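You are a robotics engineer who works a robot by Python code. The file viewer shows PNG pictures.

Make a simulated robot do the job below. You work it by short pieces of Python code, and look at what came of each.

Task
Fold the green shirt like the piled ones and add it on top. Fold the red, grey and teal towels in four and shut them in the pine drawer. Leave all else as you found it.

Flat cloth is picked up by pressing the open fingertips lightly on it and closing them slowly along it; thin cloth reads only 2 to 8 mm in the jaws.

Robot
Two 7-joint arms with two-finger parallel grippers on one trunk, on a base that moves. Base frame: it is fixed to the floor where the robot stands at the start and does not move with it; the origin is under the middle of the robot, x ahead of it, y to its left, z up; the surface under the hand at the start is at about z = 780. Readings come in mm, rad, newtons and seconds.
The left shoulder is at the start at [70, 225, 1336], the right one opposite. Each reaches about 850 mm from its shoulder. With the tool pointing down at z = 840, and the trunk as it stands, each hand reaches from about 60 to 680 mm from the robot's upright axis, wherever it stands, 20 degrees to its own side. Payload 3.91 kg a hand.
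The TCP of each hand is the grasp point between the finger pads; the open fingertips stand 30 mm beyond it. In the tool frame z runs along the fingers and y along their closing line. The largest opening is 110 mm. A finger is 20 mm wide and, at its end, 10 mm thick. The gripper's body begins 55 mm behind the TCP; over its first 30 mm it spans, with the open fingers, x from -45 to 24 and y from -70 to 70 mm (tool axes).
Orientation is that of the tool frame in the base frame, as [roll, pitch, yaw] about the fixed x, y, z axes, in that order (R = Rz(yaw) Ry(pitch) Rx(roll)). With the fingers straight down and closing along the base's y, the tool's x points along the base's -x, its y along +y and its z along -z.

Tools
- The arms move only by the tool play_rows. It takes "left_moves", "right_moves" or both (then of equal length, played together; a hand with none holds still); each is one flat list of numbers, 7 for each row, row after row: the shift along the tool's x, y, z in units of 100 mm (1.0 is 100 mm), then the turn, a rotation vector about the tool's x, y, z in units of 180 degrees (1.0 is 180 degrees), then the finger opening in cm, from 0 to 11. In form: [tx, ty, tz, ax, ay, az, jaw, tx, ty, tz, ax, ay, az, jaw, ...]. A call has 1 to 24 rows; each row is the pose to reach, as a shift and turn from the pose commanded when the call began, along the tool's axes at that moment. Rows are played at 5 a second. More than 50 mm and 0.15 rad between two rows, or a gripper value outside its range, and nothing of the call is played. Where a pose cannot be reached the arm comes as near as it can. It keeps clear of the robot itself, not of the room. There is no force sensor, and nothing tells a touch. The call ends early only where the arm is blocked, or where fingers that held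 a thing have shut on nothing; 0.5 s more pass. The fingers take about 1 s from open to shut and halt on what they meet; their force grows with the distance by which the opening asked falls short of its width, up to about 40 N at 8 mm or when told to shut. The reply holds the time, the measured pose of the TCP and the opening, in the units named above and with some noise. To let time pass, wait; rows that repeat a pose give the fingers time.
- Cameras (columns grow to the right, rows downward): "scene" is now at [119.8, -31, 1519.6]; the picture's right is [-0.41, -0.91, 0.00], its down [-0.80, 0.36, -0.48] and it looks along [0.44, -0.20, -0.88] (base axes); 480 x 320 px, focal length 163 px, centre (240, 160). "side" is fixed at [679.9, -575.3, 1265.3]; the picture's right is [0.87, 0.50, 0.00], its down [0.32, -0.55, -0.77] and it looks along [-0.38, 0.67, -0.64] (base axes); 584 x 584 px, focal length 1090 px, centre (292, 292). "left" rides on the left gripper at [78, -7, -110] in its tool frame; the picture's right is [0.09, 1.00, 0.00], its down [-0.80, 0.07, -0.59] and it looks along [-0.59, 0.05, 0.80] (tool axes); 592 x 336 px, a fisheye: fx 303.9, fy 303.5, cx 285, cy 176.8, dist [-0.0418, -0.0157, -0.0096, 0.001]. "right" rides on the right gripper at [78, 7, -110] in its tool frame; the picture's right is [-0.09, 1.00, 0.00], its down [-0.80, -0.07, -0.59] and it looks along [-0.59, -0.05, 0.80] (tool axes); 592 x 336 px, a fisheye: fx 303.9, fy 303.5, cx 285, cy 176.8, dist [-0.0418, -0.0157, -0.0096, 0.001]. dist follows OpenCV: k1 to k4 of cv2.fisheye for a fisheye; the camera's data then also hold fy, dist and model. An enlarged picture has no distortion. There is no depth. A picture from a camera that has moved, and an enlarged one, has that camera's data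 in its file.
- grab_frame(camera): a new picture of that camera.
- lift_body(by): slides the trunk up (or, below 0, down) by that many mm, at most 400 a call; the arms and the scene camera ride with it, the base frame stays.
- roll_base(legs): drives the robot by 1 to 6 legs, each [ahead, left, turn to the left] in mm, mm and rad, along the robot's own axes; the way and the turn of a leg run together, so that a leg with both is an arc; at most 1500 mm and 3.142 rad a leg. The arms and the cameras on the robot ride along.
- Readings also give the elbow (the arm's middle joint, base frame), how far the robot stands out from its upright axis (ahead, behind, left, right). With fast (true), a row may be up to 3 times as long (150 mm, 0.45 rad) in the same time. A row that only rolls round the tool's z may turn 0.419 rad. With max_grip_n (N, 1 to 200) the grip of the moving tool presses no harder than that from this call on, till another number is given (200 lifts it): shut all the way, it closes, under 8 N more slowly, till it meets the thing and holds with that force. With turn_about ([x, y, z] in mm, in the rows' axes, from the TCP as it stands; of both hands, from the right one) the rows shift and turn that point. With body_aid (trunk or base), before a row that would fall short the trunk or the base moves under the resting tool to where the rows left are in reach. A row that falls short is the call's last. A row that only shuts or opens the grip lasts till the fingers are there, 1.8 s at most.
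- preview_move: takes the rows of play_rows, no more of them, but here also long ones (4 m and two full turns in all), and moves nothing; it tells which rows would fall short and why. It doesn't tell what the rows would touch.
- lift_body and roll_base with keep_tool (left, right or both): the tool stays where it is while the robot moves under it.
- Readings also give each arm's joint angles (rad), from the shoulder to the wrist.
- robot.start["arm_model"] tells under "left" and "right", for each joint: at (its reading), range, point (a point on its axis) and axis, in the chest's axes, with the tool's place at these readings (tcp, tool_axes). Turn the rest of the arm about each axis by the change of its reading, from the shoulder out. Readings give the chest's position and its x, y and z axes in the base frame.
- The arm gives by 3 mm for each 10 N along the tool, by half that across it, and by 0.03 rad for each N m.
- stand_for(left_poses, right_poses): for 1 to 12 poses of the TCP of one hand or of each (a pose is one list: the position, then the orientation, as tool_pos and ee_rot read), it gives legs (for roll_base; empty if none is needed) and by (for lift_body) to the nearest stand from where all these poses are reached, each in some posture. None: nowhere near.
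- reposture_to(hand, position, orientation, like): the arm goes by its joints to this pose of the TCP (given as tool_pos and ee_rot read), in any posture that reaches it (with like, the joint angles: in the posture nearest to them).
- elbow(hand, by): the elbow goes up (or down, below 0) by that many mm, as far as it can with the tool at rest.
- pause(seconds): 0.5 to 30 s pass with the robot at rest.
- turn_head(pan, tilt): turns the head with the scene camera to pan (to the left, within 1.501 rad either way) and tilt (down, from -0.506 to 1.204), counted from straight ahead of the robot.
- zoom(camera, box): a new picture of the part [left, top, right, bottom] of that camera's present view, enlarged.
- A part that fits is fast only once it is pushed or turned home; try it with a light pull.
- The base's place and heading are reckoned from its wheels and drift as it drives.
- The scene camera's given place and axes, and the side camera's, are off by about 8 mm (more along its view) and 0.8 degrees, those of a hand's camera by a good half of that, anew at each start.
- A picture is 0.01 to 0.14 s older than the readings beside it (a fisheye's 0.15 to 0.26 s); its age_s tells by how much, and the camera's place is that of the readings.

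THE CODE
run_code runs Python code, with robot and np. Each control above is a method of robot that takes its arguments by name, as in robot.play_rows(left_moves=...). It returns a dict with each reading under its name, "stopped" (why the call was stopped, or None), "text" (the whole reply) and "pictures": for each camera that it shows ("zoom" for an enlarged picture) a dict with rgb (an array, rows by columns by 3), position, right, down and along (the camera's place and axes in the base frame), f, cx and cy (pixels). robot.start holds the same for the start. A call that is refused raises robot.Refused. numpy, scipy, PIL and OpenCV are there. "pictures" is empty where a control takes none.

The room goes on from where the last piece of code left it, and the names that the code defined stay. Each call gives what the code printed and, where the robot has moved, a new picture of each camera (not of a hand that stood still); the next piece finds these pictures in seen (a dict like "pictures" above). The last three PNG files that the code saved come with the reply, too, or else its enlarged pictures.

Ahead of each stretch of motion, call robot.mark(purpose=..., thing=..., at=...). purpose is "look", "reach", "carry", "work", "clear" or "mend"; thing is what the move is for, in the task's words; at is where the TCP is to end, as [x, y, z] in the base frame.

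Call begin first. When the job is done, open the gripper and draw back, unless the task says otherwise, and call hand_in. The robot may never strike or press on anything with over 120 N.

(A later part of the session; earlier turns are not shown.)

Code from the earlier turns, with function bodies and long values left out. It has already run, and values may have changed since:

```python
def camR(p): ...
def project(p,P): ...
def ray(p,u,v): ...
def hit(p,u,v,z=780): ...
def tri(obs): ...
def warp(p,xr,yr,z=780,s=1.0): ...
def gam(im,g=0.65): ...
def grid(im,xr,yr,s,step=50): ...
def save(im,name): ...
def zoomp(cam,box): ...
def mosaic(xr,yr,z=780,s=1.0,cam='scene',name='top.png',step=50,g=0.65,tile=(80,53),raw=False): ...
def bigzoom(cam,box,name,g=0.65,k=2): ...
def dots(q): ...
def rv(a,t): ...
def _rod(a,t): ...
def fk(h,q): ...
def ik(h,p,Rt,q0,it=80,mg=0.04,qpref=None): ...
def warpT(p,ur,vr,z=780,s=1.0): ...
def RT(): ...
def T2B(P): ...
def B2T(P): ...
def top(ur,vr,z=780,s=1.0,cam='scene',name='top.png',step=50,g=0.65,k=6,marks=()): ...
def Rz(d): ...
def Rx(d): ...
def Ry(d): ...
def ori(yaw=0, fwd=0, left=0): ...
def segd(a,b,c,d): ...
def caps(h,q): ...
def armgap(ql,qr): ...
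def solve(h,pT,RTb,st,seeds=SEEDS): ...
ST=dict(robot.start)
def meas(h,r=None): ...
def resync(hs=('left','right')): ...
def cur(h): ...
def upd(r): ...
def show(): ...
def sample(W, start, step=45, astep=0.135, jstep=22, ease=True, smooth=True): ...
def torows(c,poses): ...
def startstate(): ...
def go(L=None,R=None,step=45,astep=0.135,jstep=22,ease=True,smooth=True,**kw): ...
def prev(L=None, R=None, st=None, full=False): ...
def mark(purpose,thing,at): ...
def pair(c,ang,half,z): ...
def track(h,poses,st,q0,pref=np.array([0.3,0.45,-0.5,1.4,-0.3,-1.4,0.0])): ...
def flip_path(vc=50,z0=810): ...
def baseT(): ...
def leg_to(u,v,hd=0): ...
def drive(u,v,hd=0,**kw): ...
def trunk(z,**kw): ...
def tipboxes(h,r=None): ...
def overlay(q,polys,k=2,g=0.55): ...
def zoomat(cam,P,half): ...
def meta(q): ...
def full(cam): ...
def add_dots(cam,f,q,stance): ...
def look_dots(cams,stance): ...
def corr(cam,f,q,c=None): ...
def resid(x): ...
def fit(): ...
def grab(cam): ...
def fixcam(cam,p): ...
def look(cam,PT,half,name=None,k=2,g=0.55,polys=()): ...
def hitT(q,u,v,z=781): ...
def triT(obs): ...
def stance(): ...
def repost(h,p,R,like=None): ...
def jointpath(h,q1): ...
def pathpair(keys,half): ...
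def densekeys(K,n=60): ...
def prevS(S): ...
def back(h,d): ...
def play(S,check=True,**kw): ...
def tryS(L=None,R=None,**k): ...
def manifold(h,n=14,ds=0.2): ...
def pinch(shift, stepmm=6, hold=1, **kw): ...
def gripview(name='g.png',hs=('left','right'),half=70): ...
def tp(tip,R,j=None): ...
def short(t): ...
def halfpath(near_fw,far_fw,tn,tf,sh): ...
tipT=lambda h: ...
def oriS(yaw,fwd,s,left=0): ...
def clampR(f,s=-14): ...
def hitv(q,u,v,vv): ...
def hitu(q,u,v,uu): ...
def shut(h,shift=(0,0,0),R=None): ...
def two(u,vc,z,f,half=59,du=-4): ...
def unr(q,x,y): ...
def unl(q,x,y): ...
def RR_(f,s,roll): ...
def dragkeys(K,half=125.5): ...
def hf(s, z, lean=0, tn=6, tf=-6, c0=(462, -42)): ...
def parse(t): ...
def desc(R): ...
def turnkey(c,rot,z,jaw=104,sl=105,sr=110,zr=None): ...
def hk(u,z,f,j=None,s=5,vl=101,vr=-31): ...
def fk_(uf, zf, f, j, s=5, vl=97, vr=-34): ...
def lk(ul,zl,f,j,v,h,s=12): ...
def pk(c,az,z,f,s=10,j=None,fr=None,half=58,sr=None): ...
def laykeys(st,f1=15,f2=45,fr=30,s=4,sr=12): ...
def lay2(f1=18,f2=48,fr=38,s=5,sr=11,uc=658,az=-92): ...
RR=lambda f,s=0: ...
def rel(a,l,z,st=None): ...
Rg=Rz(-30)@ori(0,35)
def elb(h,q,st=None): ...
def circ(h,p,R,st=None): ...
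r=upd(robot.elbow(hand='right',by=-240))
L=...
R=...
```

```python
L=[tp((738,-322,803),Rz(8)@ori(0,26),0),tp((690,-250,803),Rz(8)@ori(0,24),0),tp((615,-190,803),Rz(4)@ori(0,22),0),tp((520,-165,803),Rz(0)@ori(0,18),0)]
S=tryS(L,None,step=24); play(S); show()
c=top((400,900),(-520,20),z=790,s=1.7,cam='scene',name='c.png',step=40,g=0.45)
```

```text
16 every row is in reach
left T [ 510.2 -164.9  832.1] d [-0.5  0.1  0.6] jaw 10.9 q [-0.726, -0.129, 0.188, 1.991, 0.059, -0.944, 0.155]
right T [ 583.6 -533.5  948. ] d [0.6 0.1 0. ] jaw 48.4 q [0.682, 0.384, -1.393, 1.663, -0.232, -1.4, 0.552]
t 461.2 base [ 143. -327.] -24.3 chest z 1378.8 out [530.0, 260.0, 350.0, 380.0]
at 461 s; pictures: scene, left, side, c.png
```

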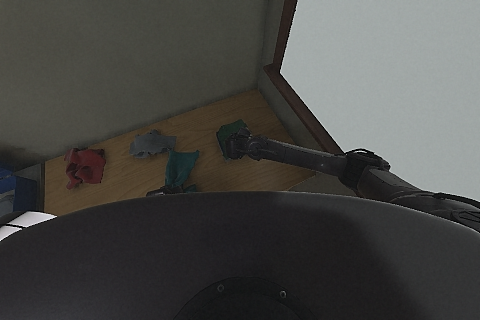

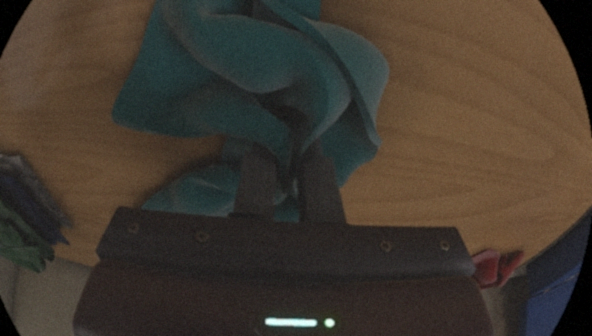

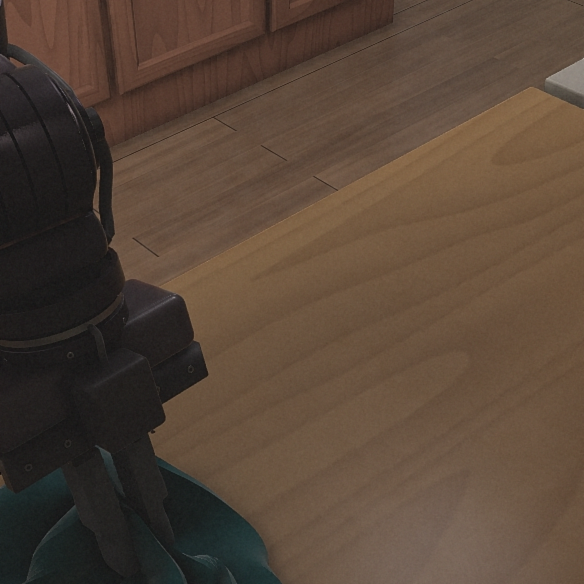

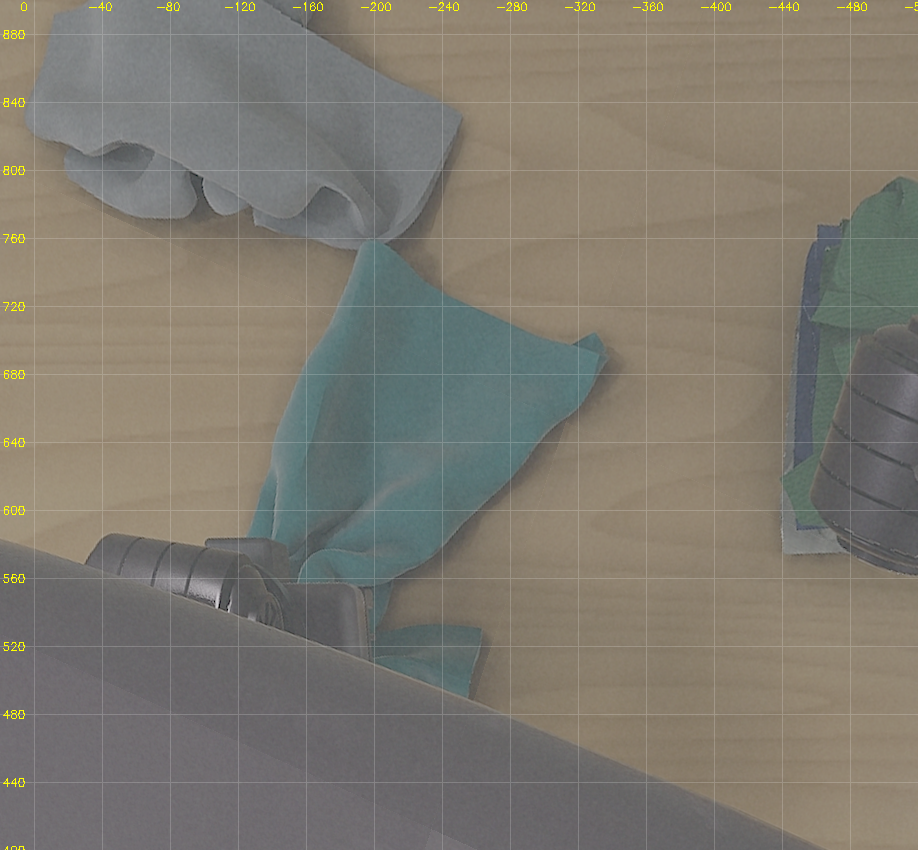

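```python
qs=look('scene',(640,-220,790),38,'a.png',k=2.2,g=0.45)
ql=look('left',(480,-190,790),168,'b.png',k=1.6,g=0.45)
qr=look('right',(600,-250,790),70,'c.png',k=1.2,g=0.45)
```

```text
at 461 s; pictures: a.png, b.png, c.png
```

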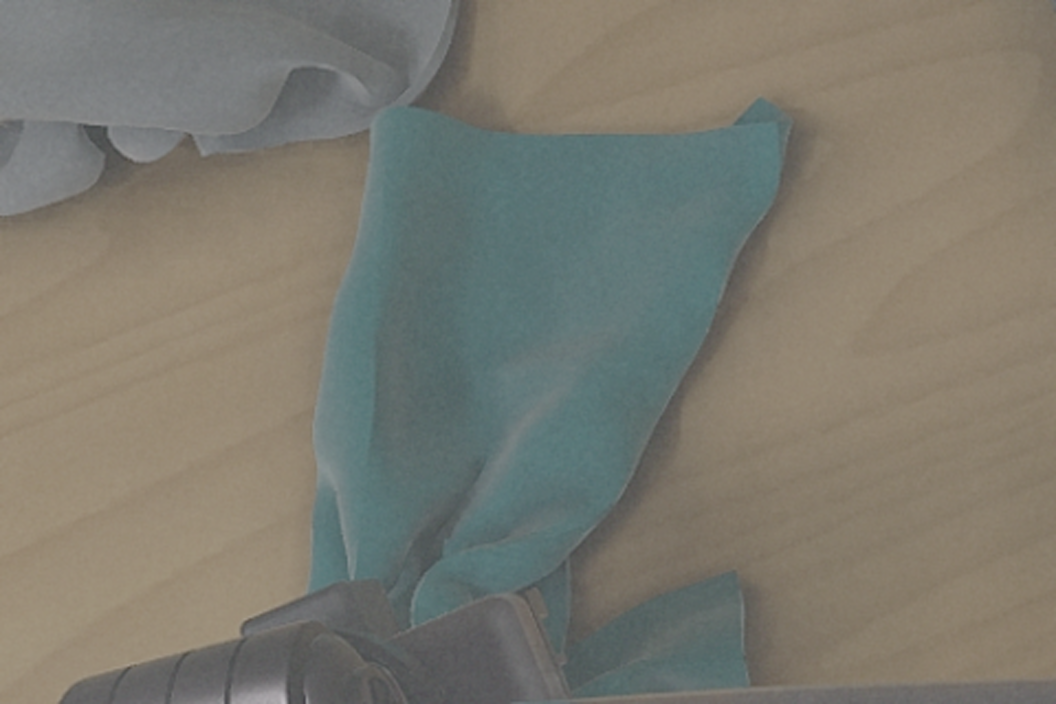

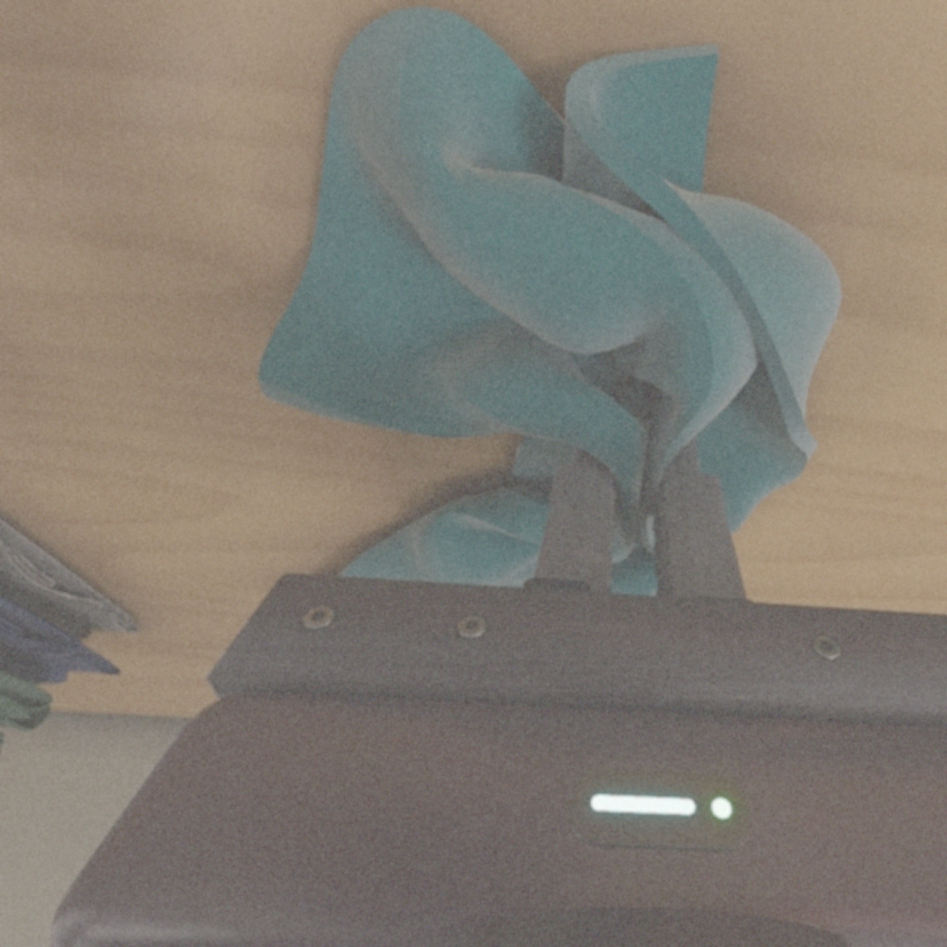

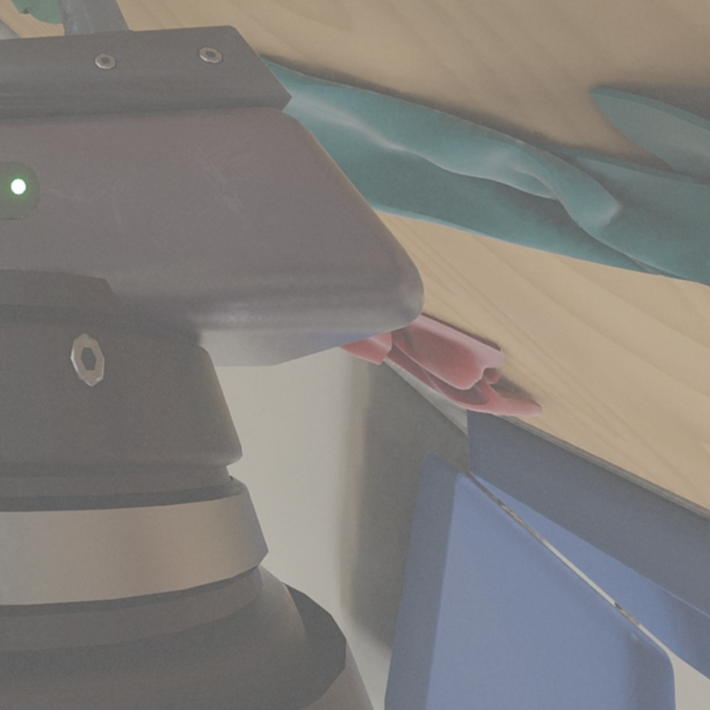

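```python
L=[tp((490,-120,803),Rz(-3)@ori(0,17),0),tp((470,-85,803),Rz(-6)@ori(0,16),0)]
print(short(prev(L+[tp((470,-120,900),Rz(-6)@ori(40,25),60)],None)))
for st in [(90,-200,0,1300),(90,-200,0,1330),(70,-200,0,1290)]:
    KL=[tp((462,-160,830),ori(90,0)),tp((462,-160,783),ori(90,0)),tp((480,-130,900),ori(20,15)),tp((520,-60,1000),ori(-50,25)),tp((560,-20,1075),ori(-90,30)),tp((420,-20,900),ori(-90,20)),tp((555,-20,797),ori(-90,-15))]
    KR=[tp((628,-240,830),ori(135,0)),tp((628,-240,783),ori(135,0)),tp((610,-290,900),ori(120,15)),tp((580,-350,1000),ori(100,25)),tp((560,-380,1075),ori(90,30)),tp((420,-380,900),ori(90,20)),tp((555,-380,797),ori(90,-15))]
    print(st,short(prev([tp((470,-100,900),ori(20,20))]+KL,[tp((600,-260,900),ori(100,20))]+KR,st=st)))
print(robot.start['arm_model']['left'][6] if isinstance(robot.start['arm_model']['left'],list) else {k:(v if k!='joints' else [j['range'] for j in v]) for k,v in robot.start['arm_model']['left'].items()})
```

```text
OK
(90, -200, 0, 1300) left: row 5, 6, 7, 8 (row 5: the arm would meet the robot's body
(90, -200, 0, 1330) left: row 5, 6, 7 (row 5: the arm would meet the robot's body
(70, -200, 0, 1290) left: row 5, 6, 7, 8 (row 5: the arm would meet the robot's body
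{'at': [0.22689, -0.1131, -0.31416, 1.57167, -0.14242, -1.82195, 0.46932], 'range': [[-1.15192, 2.96706], [-0.40143, 2.56563], [-2.56563, 2.56563], [0.03491, 2.51327], [-1.46608, 1.46608], [-2.00713, 2.00713], [-3.00197, 3.00197]], 'point': [[65.2, 157.0, 0.2], [65.2, 227.0, 0.1], [85.6, 216.7, -87.0], [151.6, 186.6, -285.0], [417.8, 96.9, -232.4], [482.4, 64.1, -213.3], [482.8, 64.0, -268.3]], 'axis': [[0.0, -1.0, 0.0015], [0.9736, 0.0003, 0.2284], [-0.2269, 0.1143, 0.9672], [-0.3254, -0.9449, 0.0354], [-0.2278, 0.1146, 0.9669], [-0.4523, -0.8919, -0.0008], [-0.0064, 0.0023, 1.0]], 'slides': [False, False, False, False, False, False, False], 'tcp': [483.6, 63.7, -403.3], 'tool_axes': [[-1.0, 0.0, -0.0064], [0.0, 1.0, -0.0023], [0.0064, -0.0023, -1.0]]}
at 461 s; pictures: scene, side
```

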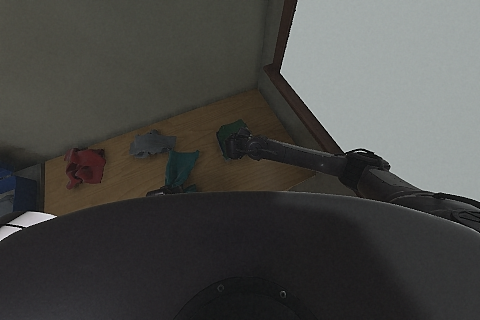

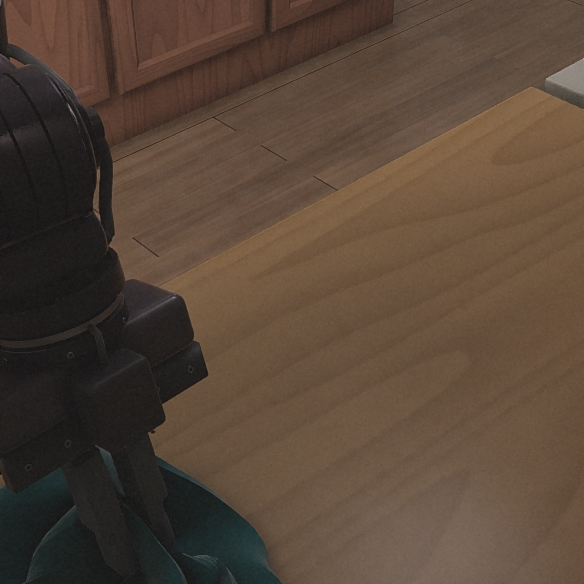

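```python
def ok1(h,tip,Rr,st):
    w=[tp((st[0]+450,st[1]+(185 if h=='left' else -185),st[3]-440),ori(-90 if h=='left' else 90,30)),tp(tip,Rr)]
    o='right' if h=='left' else 'left'
    wo=[tp((st[0]+450,st[1]-(185 if h=='left' else -185),st[3]-440),ori(90 if h=='left' else -90,30))]*2
    t=prev(*( (w,wo) if h=='left' else (wo,w)),st=st)
    return 'every row' in t
st=(0,0,0,1300)
for z in (900,980,1060,1120):
    print('dz',z-1300)
    for a in (340,400,460,520,580,640):
        print('  a',a,''.join(('%4d'%f if ok1('left',(a,185,z),ori(-90,f),st) else '   .') for f in (-15,0,15,30,45,60,75,90)))
```

```text
dz -400
  a 340  -15   0  15  30  45  60  75  90
  a 400  -15   0  15  30  45  60  75  90
  a 460  -15   0  15  30  45  60  75  90
  a 520  -15   0  15  30  45  60  75  90
  a 580  -15   0  15  30  45  60  75  90
  a 640  -15   0  15  30  45  60  75  90
dz -320
  a 340  -15   0  15   .   .   .  75  90
  a 400  -15   0  15  30   .  60  75  90
  a 460  -15   0  15  30  45  60  75  90
  a 520  -15   0  15  30  45  60  75  90
  a 580  -15   0  15  30  45  60  75  90
  a 640  -15   0  15  30  45  60  75  90
dz -240
  a 340  -15   0   .   .   .   .   .  90
  a 400  -15   0  15   .   .   .   .  90
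  a 460  -15   0  15  30  45  60  75  90
  a 520  -15   0  15  30  45  60  75  90
  a 580  -15   0  15  30  45  60  75  90
  a 640    .   0  15  30  45  60  75  90
dz -180
  a 340  -15   0   .   .   .   .   .   .
  a 400  -15   0  15   .   .   .   .   .
  a 460  -15   0  15  30  45   .   .  90
  a 520  -15   0  15  30  45  60  75  90
  a 580    .   0  15  30  45  60  75  90
  a 640    .   0  15  30  45  60  75  90
at 461 s; pictures: scene, side
```

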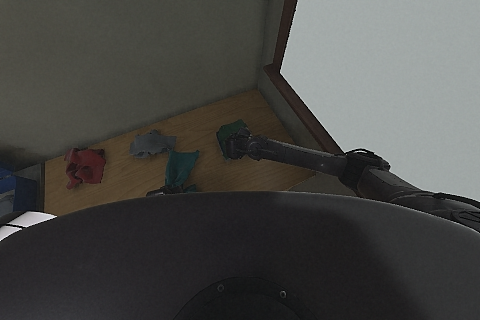

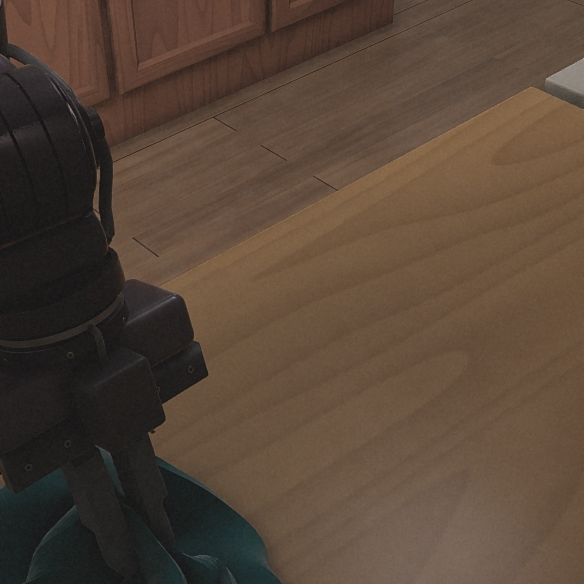

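```python
go(L,None,step=24)
mark('clear','teal towel',(470,-150,925))
go([tp((470,-85,803),Rz(-6)@ori(0,16),42)],None,jstep=45)
go([tp((466,-88,845),Rz(-6)@ori(0,16),42),tp((480,-150,900),Rz(-24)@ori(45,12),44)],[tp((602,-540,925),Rz(-35)@ori(70,40),50),tp((620,-580,915),Rz(-24)@ori(95,25),44)],step=35)
show(); print('elbows',B2T(ST['left_elbow']),B2T(ST['right_elbow']))
mark('reach','teal towel',(600,-240,940))
drive(90,-200,0); trunk(1310); show()
c=top((340,780),(-380,60),z=786,s=2.1,cam='scene',name='c.png',step=20,g=0.45)
```

```text
left T [ 474.6 -148.1  928.8] d [ 0.3 -0.6 -0.5] jaw 44.9 q [-0.714, -0.159, 0.595, 2.29, -1.196, -1.162, 1.459]
right T [ 609.  -574.8  941.9] d [ 0.5  0.1 -0.3] jaw 44.5 q [0.538, 0.298, -0.862, 1.499, -0.853, -1.213, 0.035]
t 466.6 base [ 143. -327.] -24.3 chest z 1378.8 out [570.0, 260.0, 400.0, 380.0]
elbows [ 117.81 -108.29 1143.  ] [ 229.59 -693.16 1135.  ]
left T [317.2  97.8 860.4] d [0. 0. 0.] jaw 44.9 q [-0.714, -0.159, 0.6, 2.29, -1.203, -1.159, 1.463]
right T [ 616.3 -236.1  874.3] d [0. 0. 0.] jaw 44.5 q [0.536, 0.298, -0.857, 1.503, -0.86, -1.215, 0.031]
t 470.2 base [  87. -208.] 0.0 chest z 1310.0 out [570.0, 260.0, 400.0, 380.0]
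at 470 s; pictures: scene, right, left, side, c.png
```

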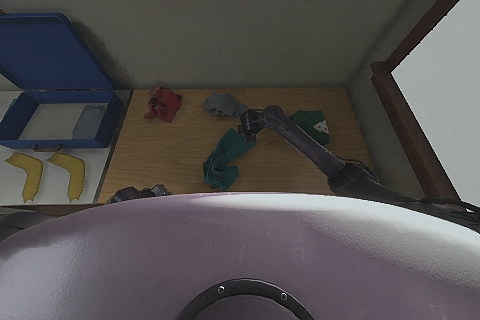

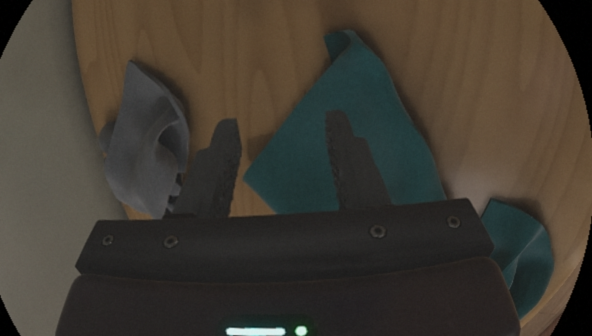

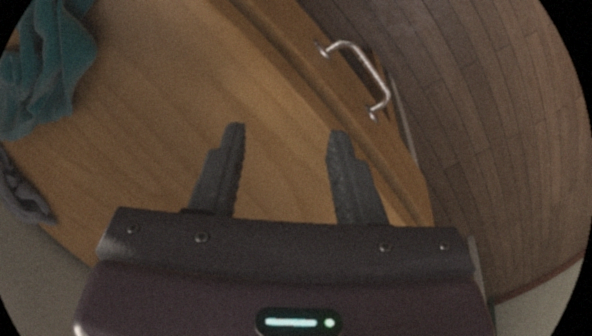

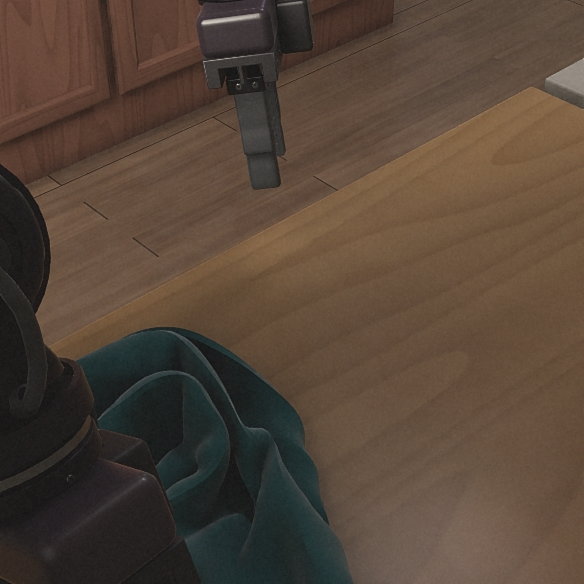

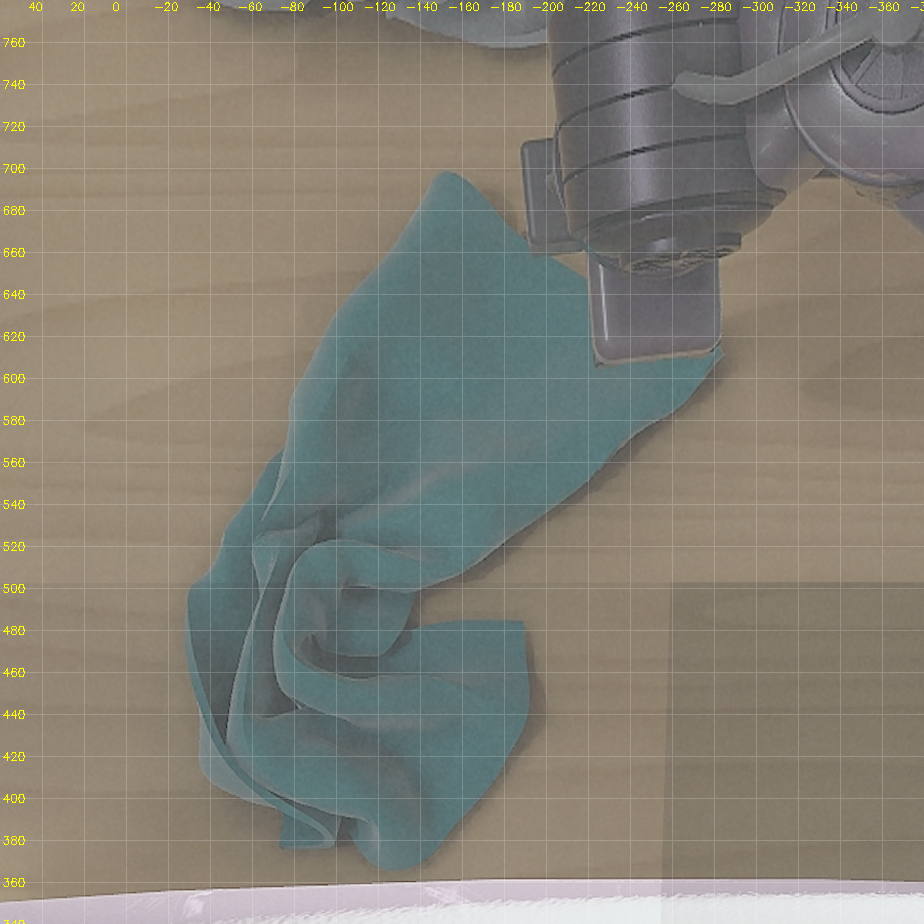

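```python
b=top((550,680),(-320,-190),z=786,s=6,cam='right',name='b.png',step=10,k=4,g=0.45)
c=top((400,540),(-220,-80),z=786,s=6,cam='scene',name='c.png',step=10,g=0.45)
qr=look('right',(470,-150,790),70,'a.png',k=1.3,g=0.45)
```

```text
at 470 s; pictures: b.png, c.png, a.png
```

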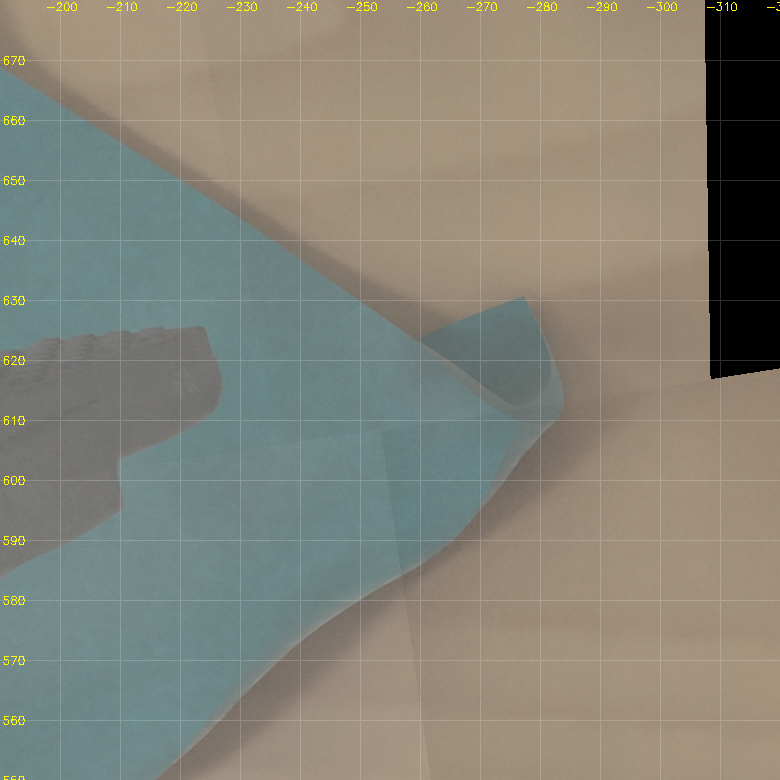

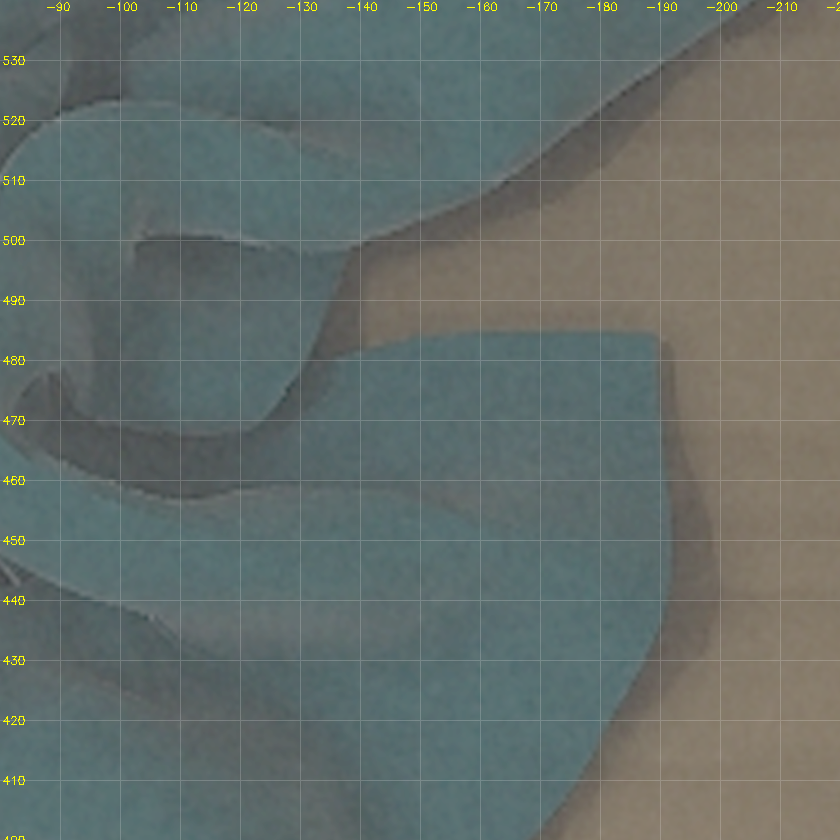

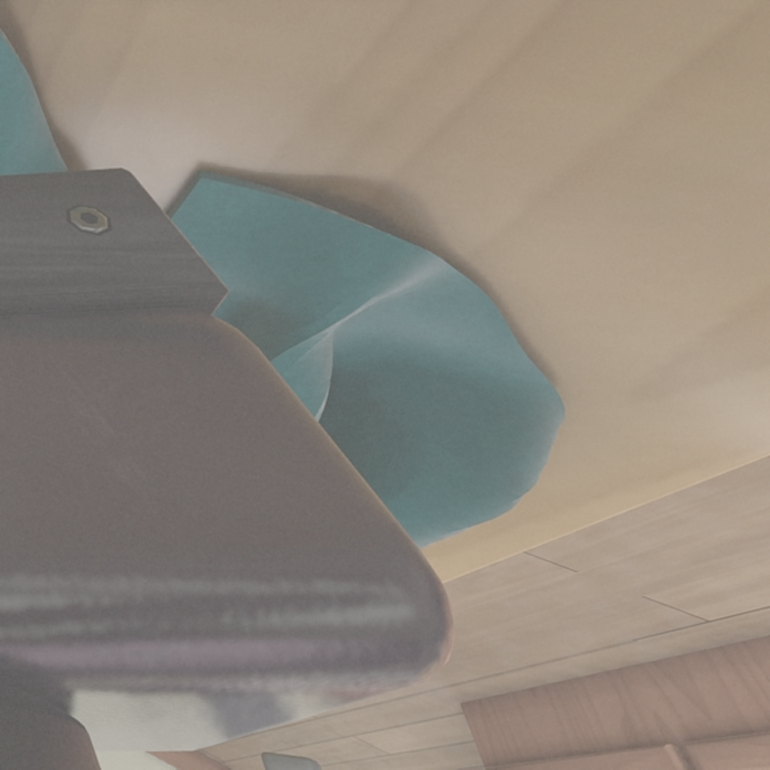

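```python
RC=ori(90,-3); RB=Rz(41)@ori(90,3)
L=[tp((375,20,872),ori(60,8),44),tp((455,-145,862),ori(85,0),42),tp((469,-170,805),RC,42)]
R=[tp((622,-245,850),Rz(12)@ori(95,18),42),tp((605,-253,840),Rz(34)@ori(92,7),40),tp((599,-255,808),RB,38)]
S=tryS(L,R,step=40)
mark('reach','teal towel',(470,-170,811))
play(S); show()
gripview('g.png',half=90)
```

```text
10 left hand would fall short: row 3, 4, 5, 6, 7, 8, 9, 10 (row 3: joint 5, 7 at its end (1 is at the shoulder); short by 31.0 mm and 0.087 rad; another posture of the arm reaches the last pose; with body_aid the robot looks for a place from which the rows are in reach)
left hand would fall short: row 3, 4, 5, 6, 7, 8, 9, 10 (row 3: joint 5, 7 at its end (1 is at the shoulder); short by 31.0 mm and 0.087 rad; another posture of the arm reaches the last pose; with body_aid the robot looks for a place from which the rows are in reach)
Traceback (most recent call last):
  File "code195", line 6, in <module>
    play(S); show()
    ~~~~^^^
  File "code36", line 6, in play
    if 'every row is in reach' not in t: print(t); raise RuntimeError('preview failed, nothing moved')
                                                   ^^^^^^^^^^^^^^^^^^^^^^^^^^^^^^^^^^^^^^^^^^^^^^^^^^^
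RuntimeError: preview failed, nothing moved
at 470 s; pictures: scene, side
```

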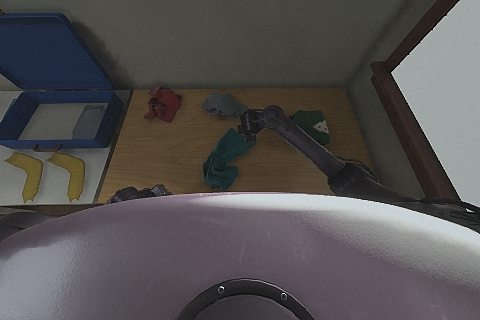

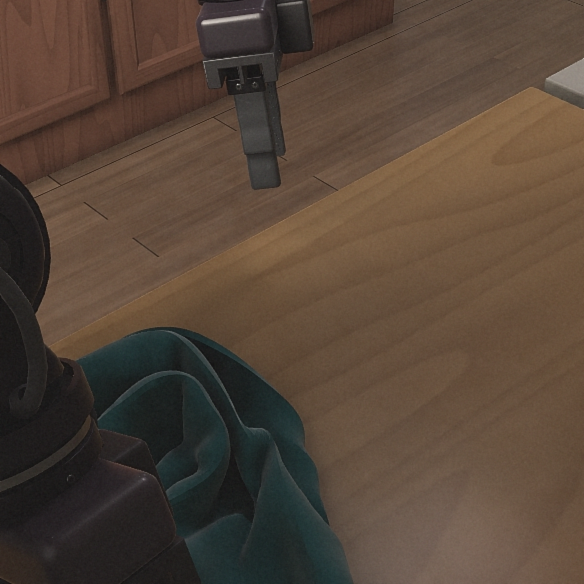

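```python
t=track('left',S['left'],stance(),ST['left_joint angles']); print([np.round(x[0],2) for x in t[::3]])
for name,LL in {'lean':[tp((400,20,872),ori(30,20),44),tp((460,-120,870),ori(50,15),42),tp((469,-170,835),ori(85,0),42),tp((469,-170,805),RC,42)],
  'late':[tp((400,20,872),ori(30,10),44),tp((460,-145,865),ori(40,5),42),tp((469,-170,835),ori(80,0),42),tp((469,-170,805),RC,42)],
  'y70':[tp((400,20,872),ori(40,10),44),tp((460,-145,865),ori(60,5),42),tp((469,-170,805),ori(70,-3),42)],
  'side':[tp((400,20,872),ori(50,10,-10),44),tp((460,-145,865),ori(80,5,-15),42),tp((469,-170,805),ori(90,-3,-15),42)],
  'side2':[tp((400,20,872),ori(50,10,5),44),tp((460,-145,865),ori(80,5,10),42),tp((469,-170,805),ori(90,-3,10),42)]}.items():
    print(name,end=' '); tryS(LL,None,step=40)
```

```text
[array([-0.73,  0.24,  0.42,  2.3 , -1.32, -1.08,  2.05]), array([-0.38,  0.55, -0.11,  2.23, -1.43, -1.16,  2.96]), array([-0.2 ,  0.1 , -0.44,  2.05, -0.05, -1.81,  1.89]), array([-0.04, -0.03, -0.46,  1.69, -0.17, -1.71,  2.2 ])]
lean 14 every row is in reach
late 15 left hand would fall short: row 4, 5, 6, 7, 8, 9, 10, 11, 12, 13, 14, 15 (row 4: joint 5, 7 at its end (1 is at the shoulder); short by 7.0 mm and 0.0 rad; another posture of the arm reaches the last pose; with body_aid the robot looks for a place from which the rows are in reach)
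y70 11 left hand would fall short: row 4, 5, 6, 7, 8, 9, 10, 11 (row 4: joint 5, 7 at its end (1 is at the shoulder); short by 22.0 mm and 0.017 rad; another posture of the arm reaches the last pose; with body_aid the robot looks for a place from which the rows are in reach)
side 11 left hand would fall short: row 5, 6, 7, 8, 9, 10, 11 (row 5: joint 5, 7 at its end (1 is at the shoulder); short by 33.0 mm and 0.105 rad; another posture of the arm reaches the last pose; with body_aid the robot looks for a place from which the rows are in reach)
side2 11 left hand would fall short: row 3, 4, 5, 6, 7, 8, 9, 10, 11 (row 3: joint 5, 7 at its end (1 is at the shoulder); short by 17.0 mm and 0.017 rad; the last pose is in reach with the trunk moved by 50.0 mm; with body_aid the robot looks for a place from which the rows are in reach)
at 470 s; pictures: scene, side
```

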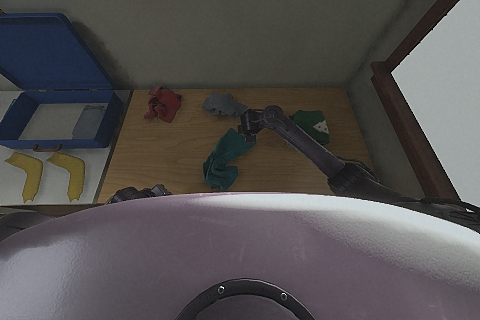

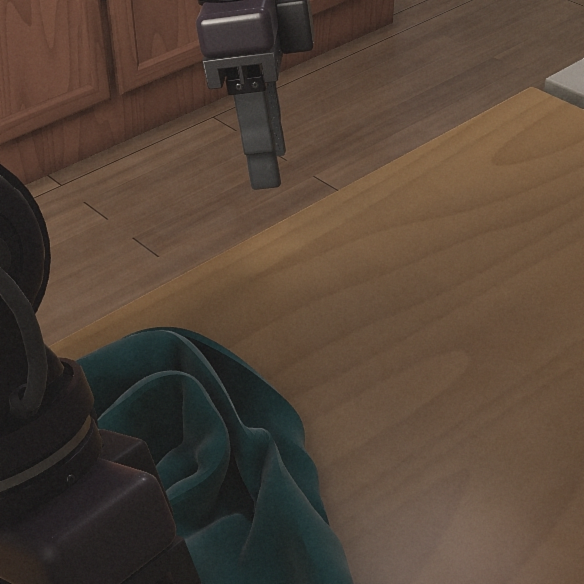

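```python
L=[tp((400,20,872),ori(30,20),44),tp((460,-120,870),ori(50,15),42),tp((469,-170,835),ori(85,0),42),tp((469,-170,803),RC,42)]
R=[tp((622,-243,850),Rz(8)@ori(95,20),42),tp((610,-250,845),Rz(24)@ori(94,12),40),tp((602,-254,830),Rz(38)@ori(91,5),40),tp((599,-255,806),RB,38)]
S=tryS(L,R,step=40)
play(S); show()
gripview('g.png',half=90)
```

```text
14 every row is in reach
left T [ 470.3 -170.8  833.2] d [-0.3 -0.8  0.2] jaw 41.7 q [-0.044, -0.017, -0.499, 1.696, -0.11, -1.707, 2.175]
right T [ 598.4 -255.2  835. ] d [ 0.5  0.8 -1. ] jaw 38.2 q [0.794, 0.208, -0.958, 1.079, -1.391, -0.833, -0.194]
t 474.2 base [  87. -208.] 0.0 chest z 1310.1 out [580.0, 260.0, 290.0, 350.0]
at 474 s; pictures: scene, right, left, side, g.png
```

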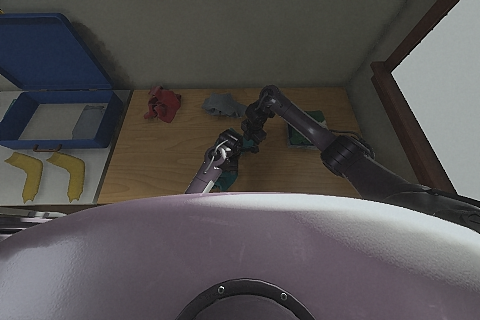

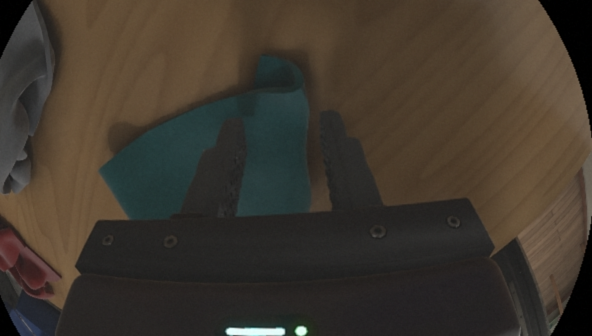

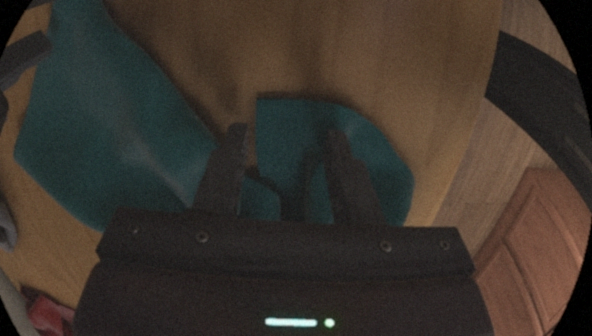

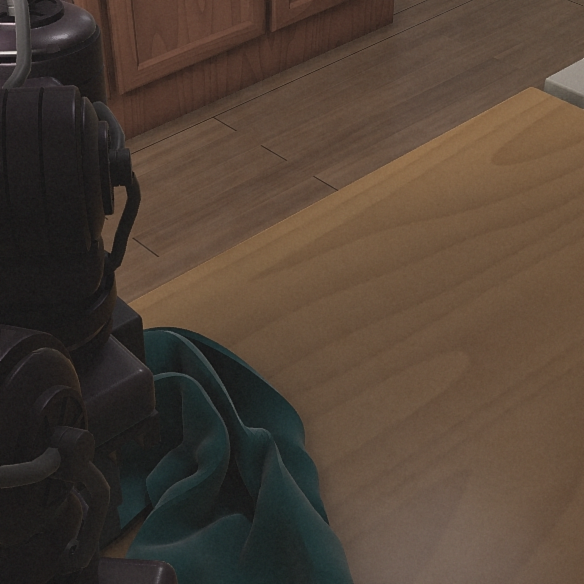

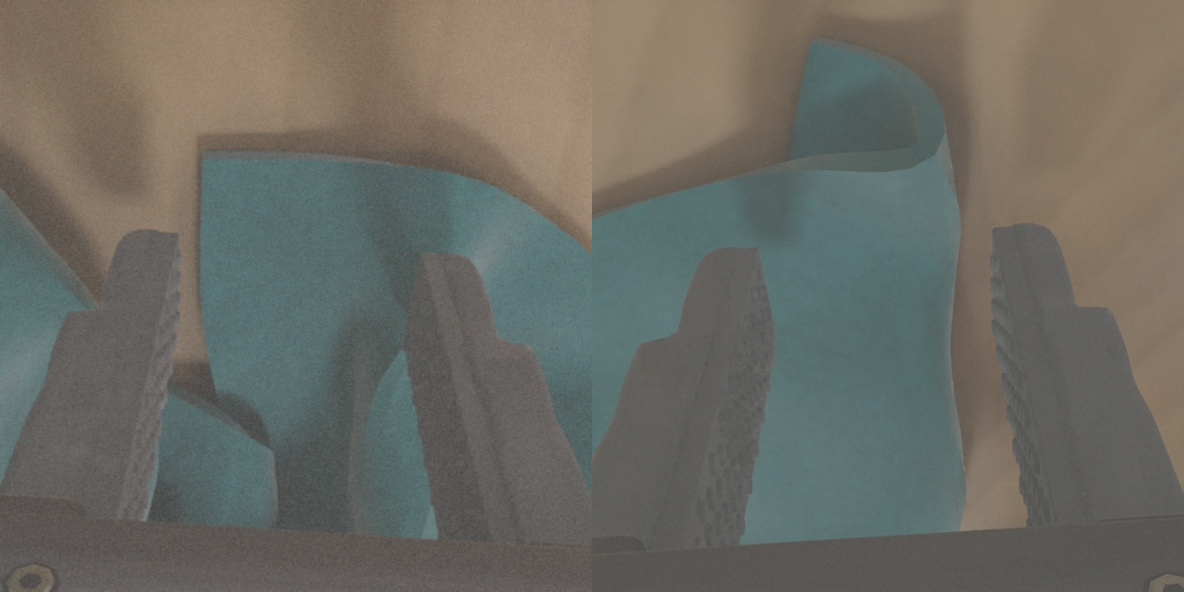

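```python
RB=Rz(41)@ori(90,6)
go([tp((469,-169,790),RC,42),tp((469,-169,780.8),RC,42)],[tp((597,-257,795),RB,33),tp((597,-257,785.5),RB,33)],step=12); show()
d41=np.array([np.cos(np.radians(41)),np.sin(np.radians(41)),0])
pinch({'left':(-17,0,0.5),'right':11*d41+[0,0,-0.5]},stepmm=6); show()
gripview('g.png',half=90)
```

```text
left T [ 470.5 -169.9  812.5] d [-0.  -0.9  1.7] jaw 42.1 q [-0.04, -0.016, -0.496, 1.635, -0.105, -1.651, 2.164]
right T [ 594.6 -259.   815. ] d [-0.   0.1 -0.3] jaw 33.1 q [0.738, 0.262, -0.977, 1.133, -1.258, -0.808, -0.278]
t 475.3 base [  87. -208.] 0.0 chest z 1310.1 out [560.0, 260.0, 290.0, 370.0]
left T [ 454.5 -170.1  813.4] d [ 0.9 -1.1  2.1] jaw 7.4 q [-0.082, 0.01, -0.52, 1.688, -0.093, -1.649, 2.182]
right T [ 603.1 -252.   816.1] d [ 0.2 -0.1  1.3] jaw 7.0 q [0.763, 0.23, -0.983, 1.08, -1.246, -0.806, -0.297]
t 477.8 base [  87. -208.] 0.0 chest z 1310.1 out [570.0, 260.0, 290.0, 360.0]
at 478 s; pictures: scene, right, left, side, g.png
```

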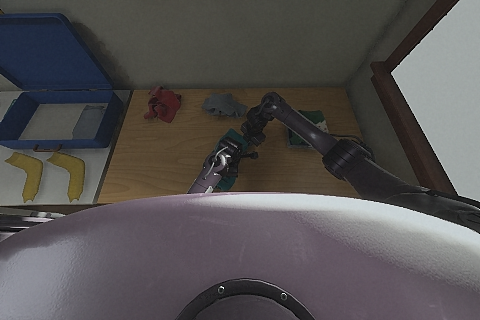

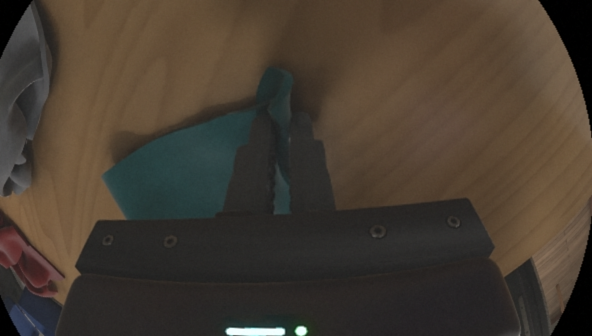

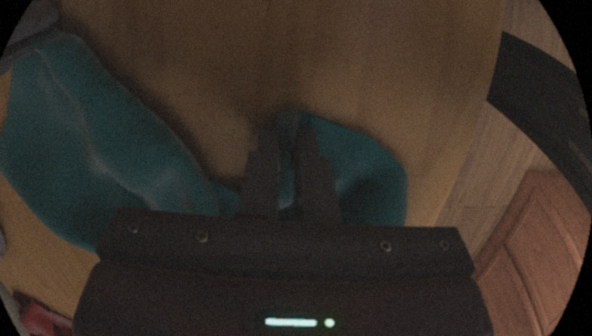

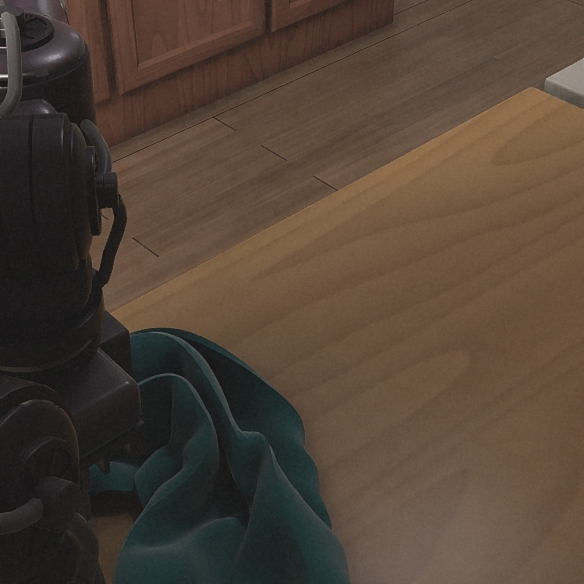

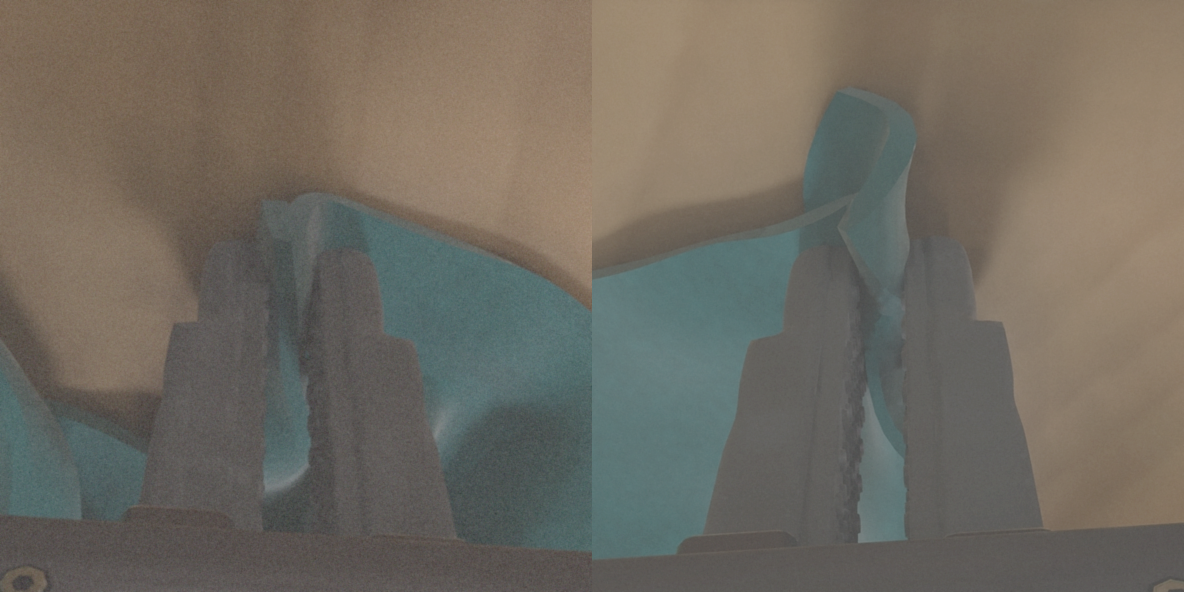

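```python
L=[tp((458,-168,810),ori(85,0),0),tp((505,-140,880),ori(40,14),0),tp((570,-90,985),ori(-30,28),0),tp((610,-42,1085),ori(-90,35),0)]
R=[tp((604,-255,812),Rz(38)@ori(90,6),0),tp((610,-280,880),Rz(25)@ori(90,14),0),tp((612,-325,985),Rz(10)@ori(90,26),0),tp((610,-362,1085),ori(90,35),0)]
S=tryS(L,R,step=30,astep=0.14)
mark('work','teal towel',(593,-200,1110))
play(S); show(); print('elbows',B2T(ST['left_elbow']),B2T(ST['right_elbow']))
qs=look('scene',(610,-200,980),90,'a.png',k=2,g=0.45)
gripview('g.png',half=168)
```

```text
25 left hand would fall short: row 16, 17, 18, 19, 20, 21, 22, 23, 24 (row 16: the arm would meet the robot's body; short by 7.0 mm and 0.07 rad; another posture of the arm reaches the last pose; with body_aid the robot looks for a place from which the rows are in reach)
left hand would fall short: row 16, 17, 18, 19, 20, 21, 22, 23, 24 (row 16: the arm would meet the robot's body; short by 7.0 mm and 0.07 rad; another posture of the arm reaches the last pose; with body_aid the robot looks for a place from which the rows are in reach)
Traceback (most recent call last):
  File "code199", line 5, in <module>
    play(S); show(); print('elbows',B2T(ST['left_elbow']),B2T(ST['right_elbow']))
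    ~~~~^^^
  File "code36", line 6, in play
    if 'every row is in reach' not in t: print(t); raise RuntimeError('preview failed, nothing moved')
                                                   ^^^^^^^^^^^^^^^^^^^^^^^^^^^^^^^^^^^^^^^^^^^^^^^^^^^
RuntimeError: preview failed, nothing moved
at 478 s; pictures: scene, side
```

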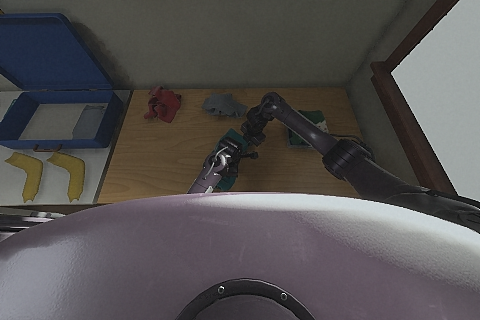

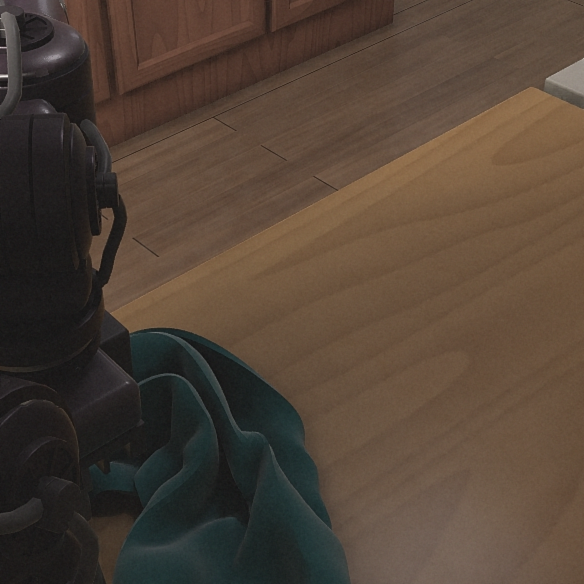

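```python
def liftkeys(u2=600,v2=-70,z2=950,f2=25,uf=640,ff=35,zf=1085):
    L=[tp((458,-168,810),ori(85,0),0),tp((520,-130,870),ori(35,12),0),tp((u2,v2,z2),ori(-40,f2),0),tp((uf,-42,zf),ori(-90,ff),0)]
    R=[tp((604,-255,812),Rz(38)@ori(90,6),0),tp((615,-285,870),Rz(25)@ori(90,14),0),tp((630,-335,z2),Rz(10)@ori(90,26),0),tp((uf,-362,zf),ori(90,ff),0)]
    return L,R
for kw in [{},dict(uf=660,ff=45),dict(u2=620,uf=680,ff=45,f2=35),dict(f2=10,ff=20)]:
    print(kw,end=' '); S=tryS(*liftkeys(**kw),step=30,astep=0.14)
```

```text
{} 25 every row is in reach
{'uf': 660, 'ff': 45} 25 every row is in reach
{'u2': 620, 'uf': 680, 'ff': 45, 'f2': 35} 25 every row is in reach
{'f2': 10, 'ff': 20} 25 left hand would fall short: row 14, 15, 16, 17, 18, 19, 20, 21, 22, 23, 24 (row 14: the arm would meet the robot's body; short by 13.0 mm and 0.14 rad; another posture of the arm reaches the last pose; with body_aid the robot looks for a place from which the rows are in reach)
at 478 s; pictures: scene, side
```

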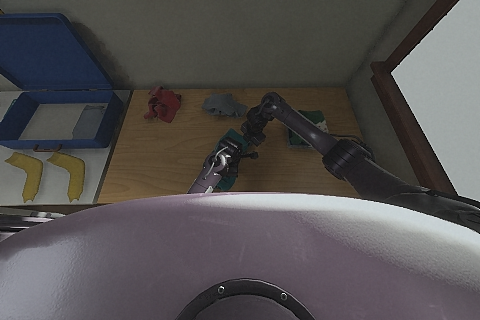

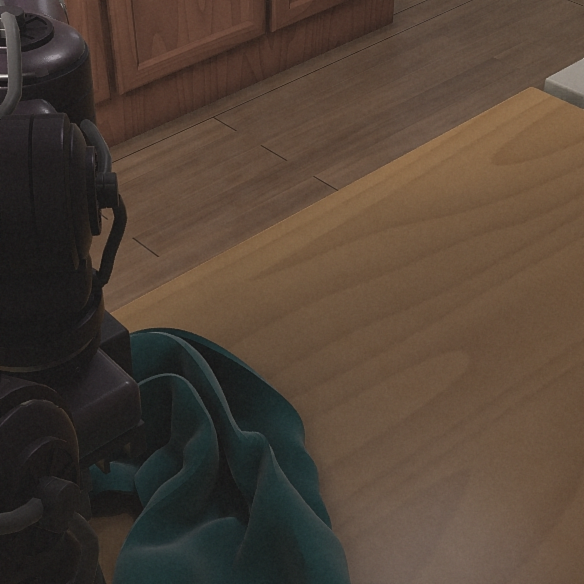

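```python
S=tryS(*liftkeys(uf=650,ff=40),step=30,astep=0.147)
mark('work','teal towel',(631,-202,1108))
play(S); show(); print('elbows',B2T(ST['left_elbow']),B2T(ST['right_elbow']))
qs=look('scene',(640,-200,980),90,'a.png',k=2,g=0.45)
gripview('g.png',half=168)
```

```text
24 every row is in reach
left T [ 630.8  -42.8 1108.1] d [ 0.1 -0.8  0.1] jaw 4.3 q [0.246, -0.072, -0.026, 2.117, -0.682, -1.689, -0.899]
right T [ 630.6 -362.1 1107.2] d [-0.1 -0.1 -0.8] jaw 6.2 q [1.503, 0.845, -1.422, 2.044, -1.382, -0.641, 1.1]
t 484.5 base [  87. -208.] 0.0 chest z 1307.6 out [570.0, 260.0, 280.0, 500.0]
elbows [ 250.86    0.36 1022.  ] [ 374.04 -638.54 1296.  ]
at 486 s; pictures: scene, right, left, side, a.png, g.png
```

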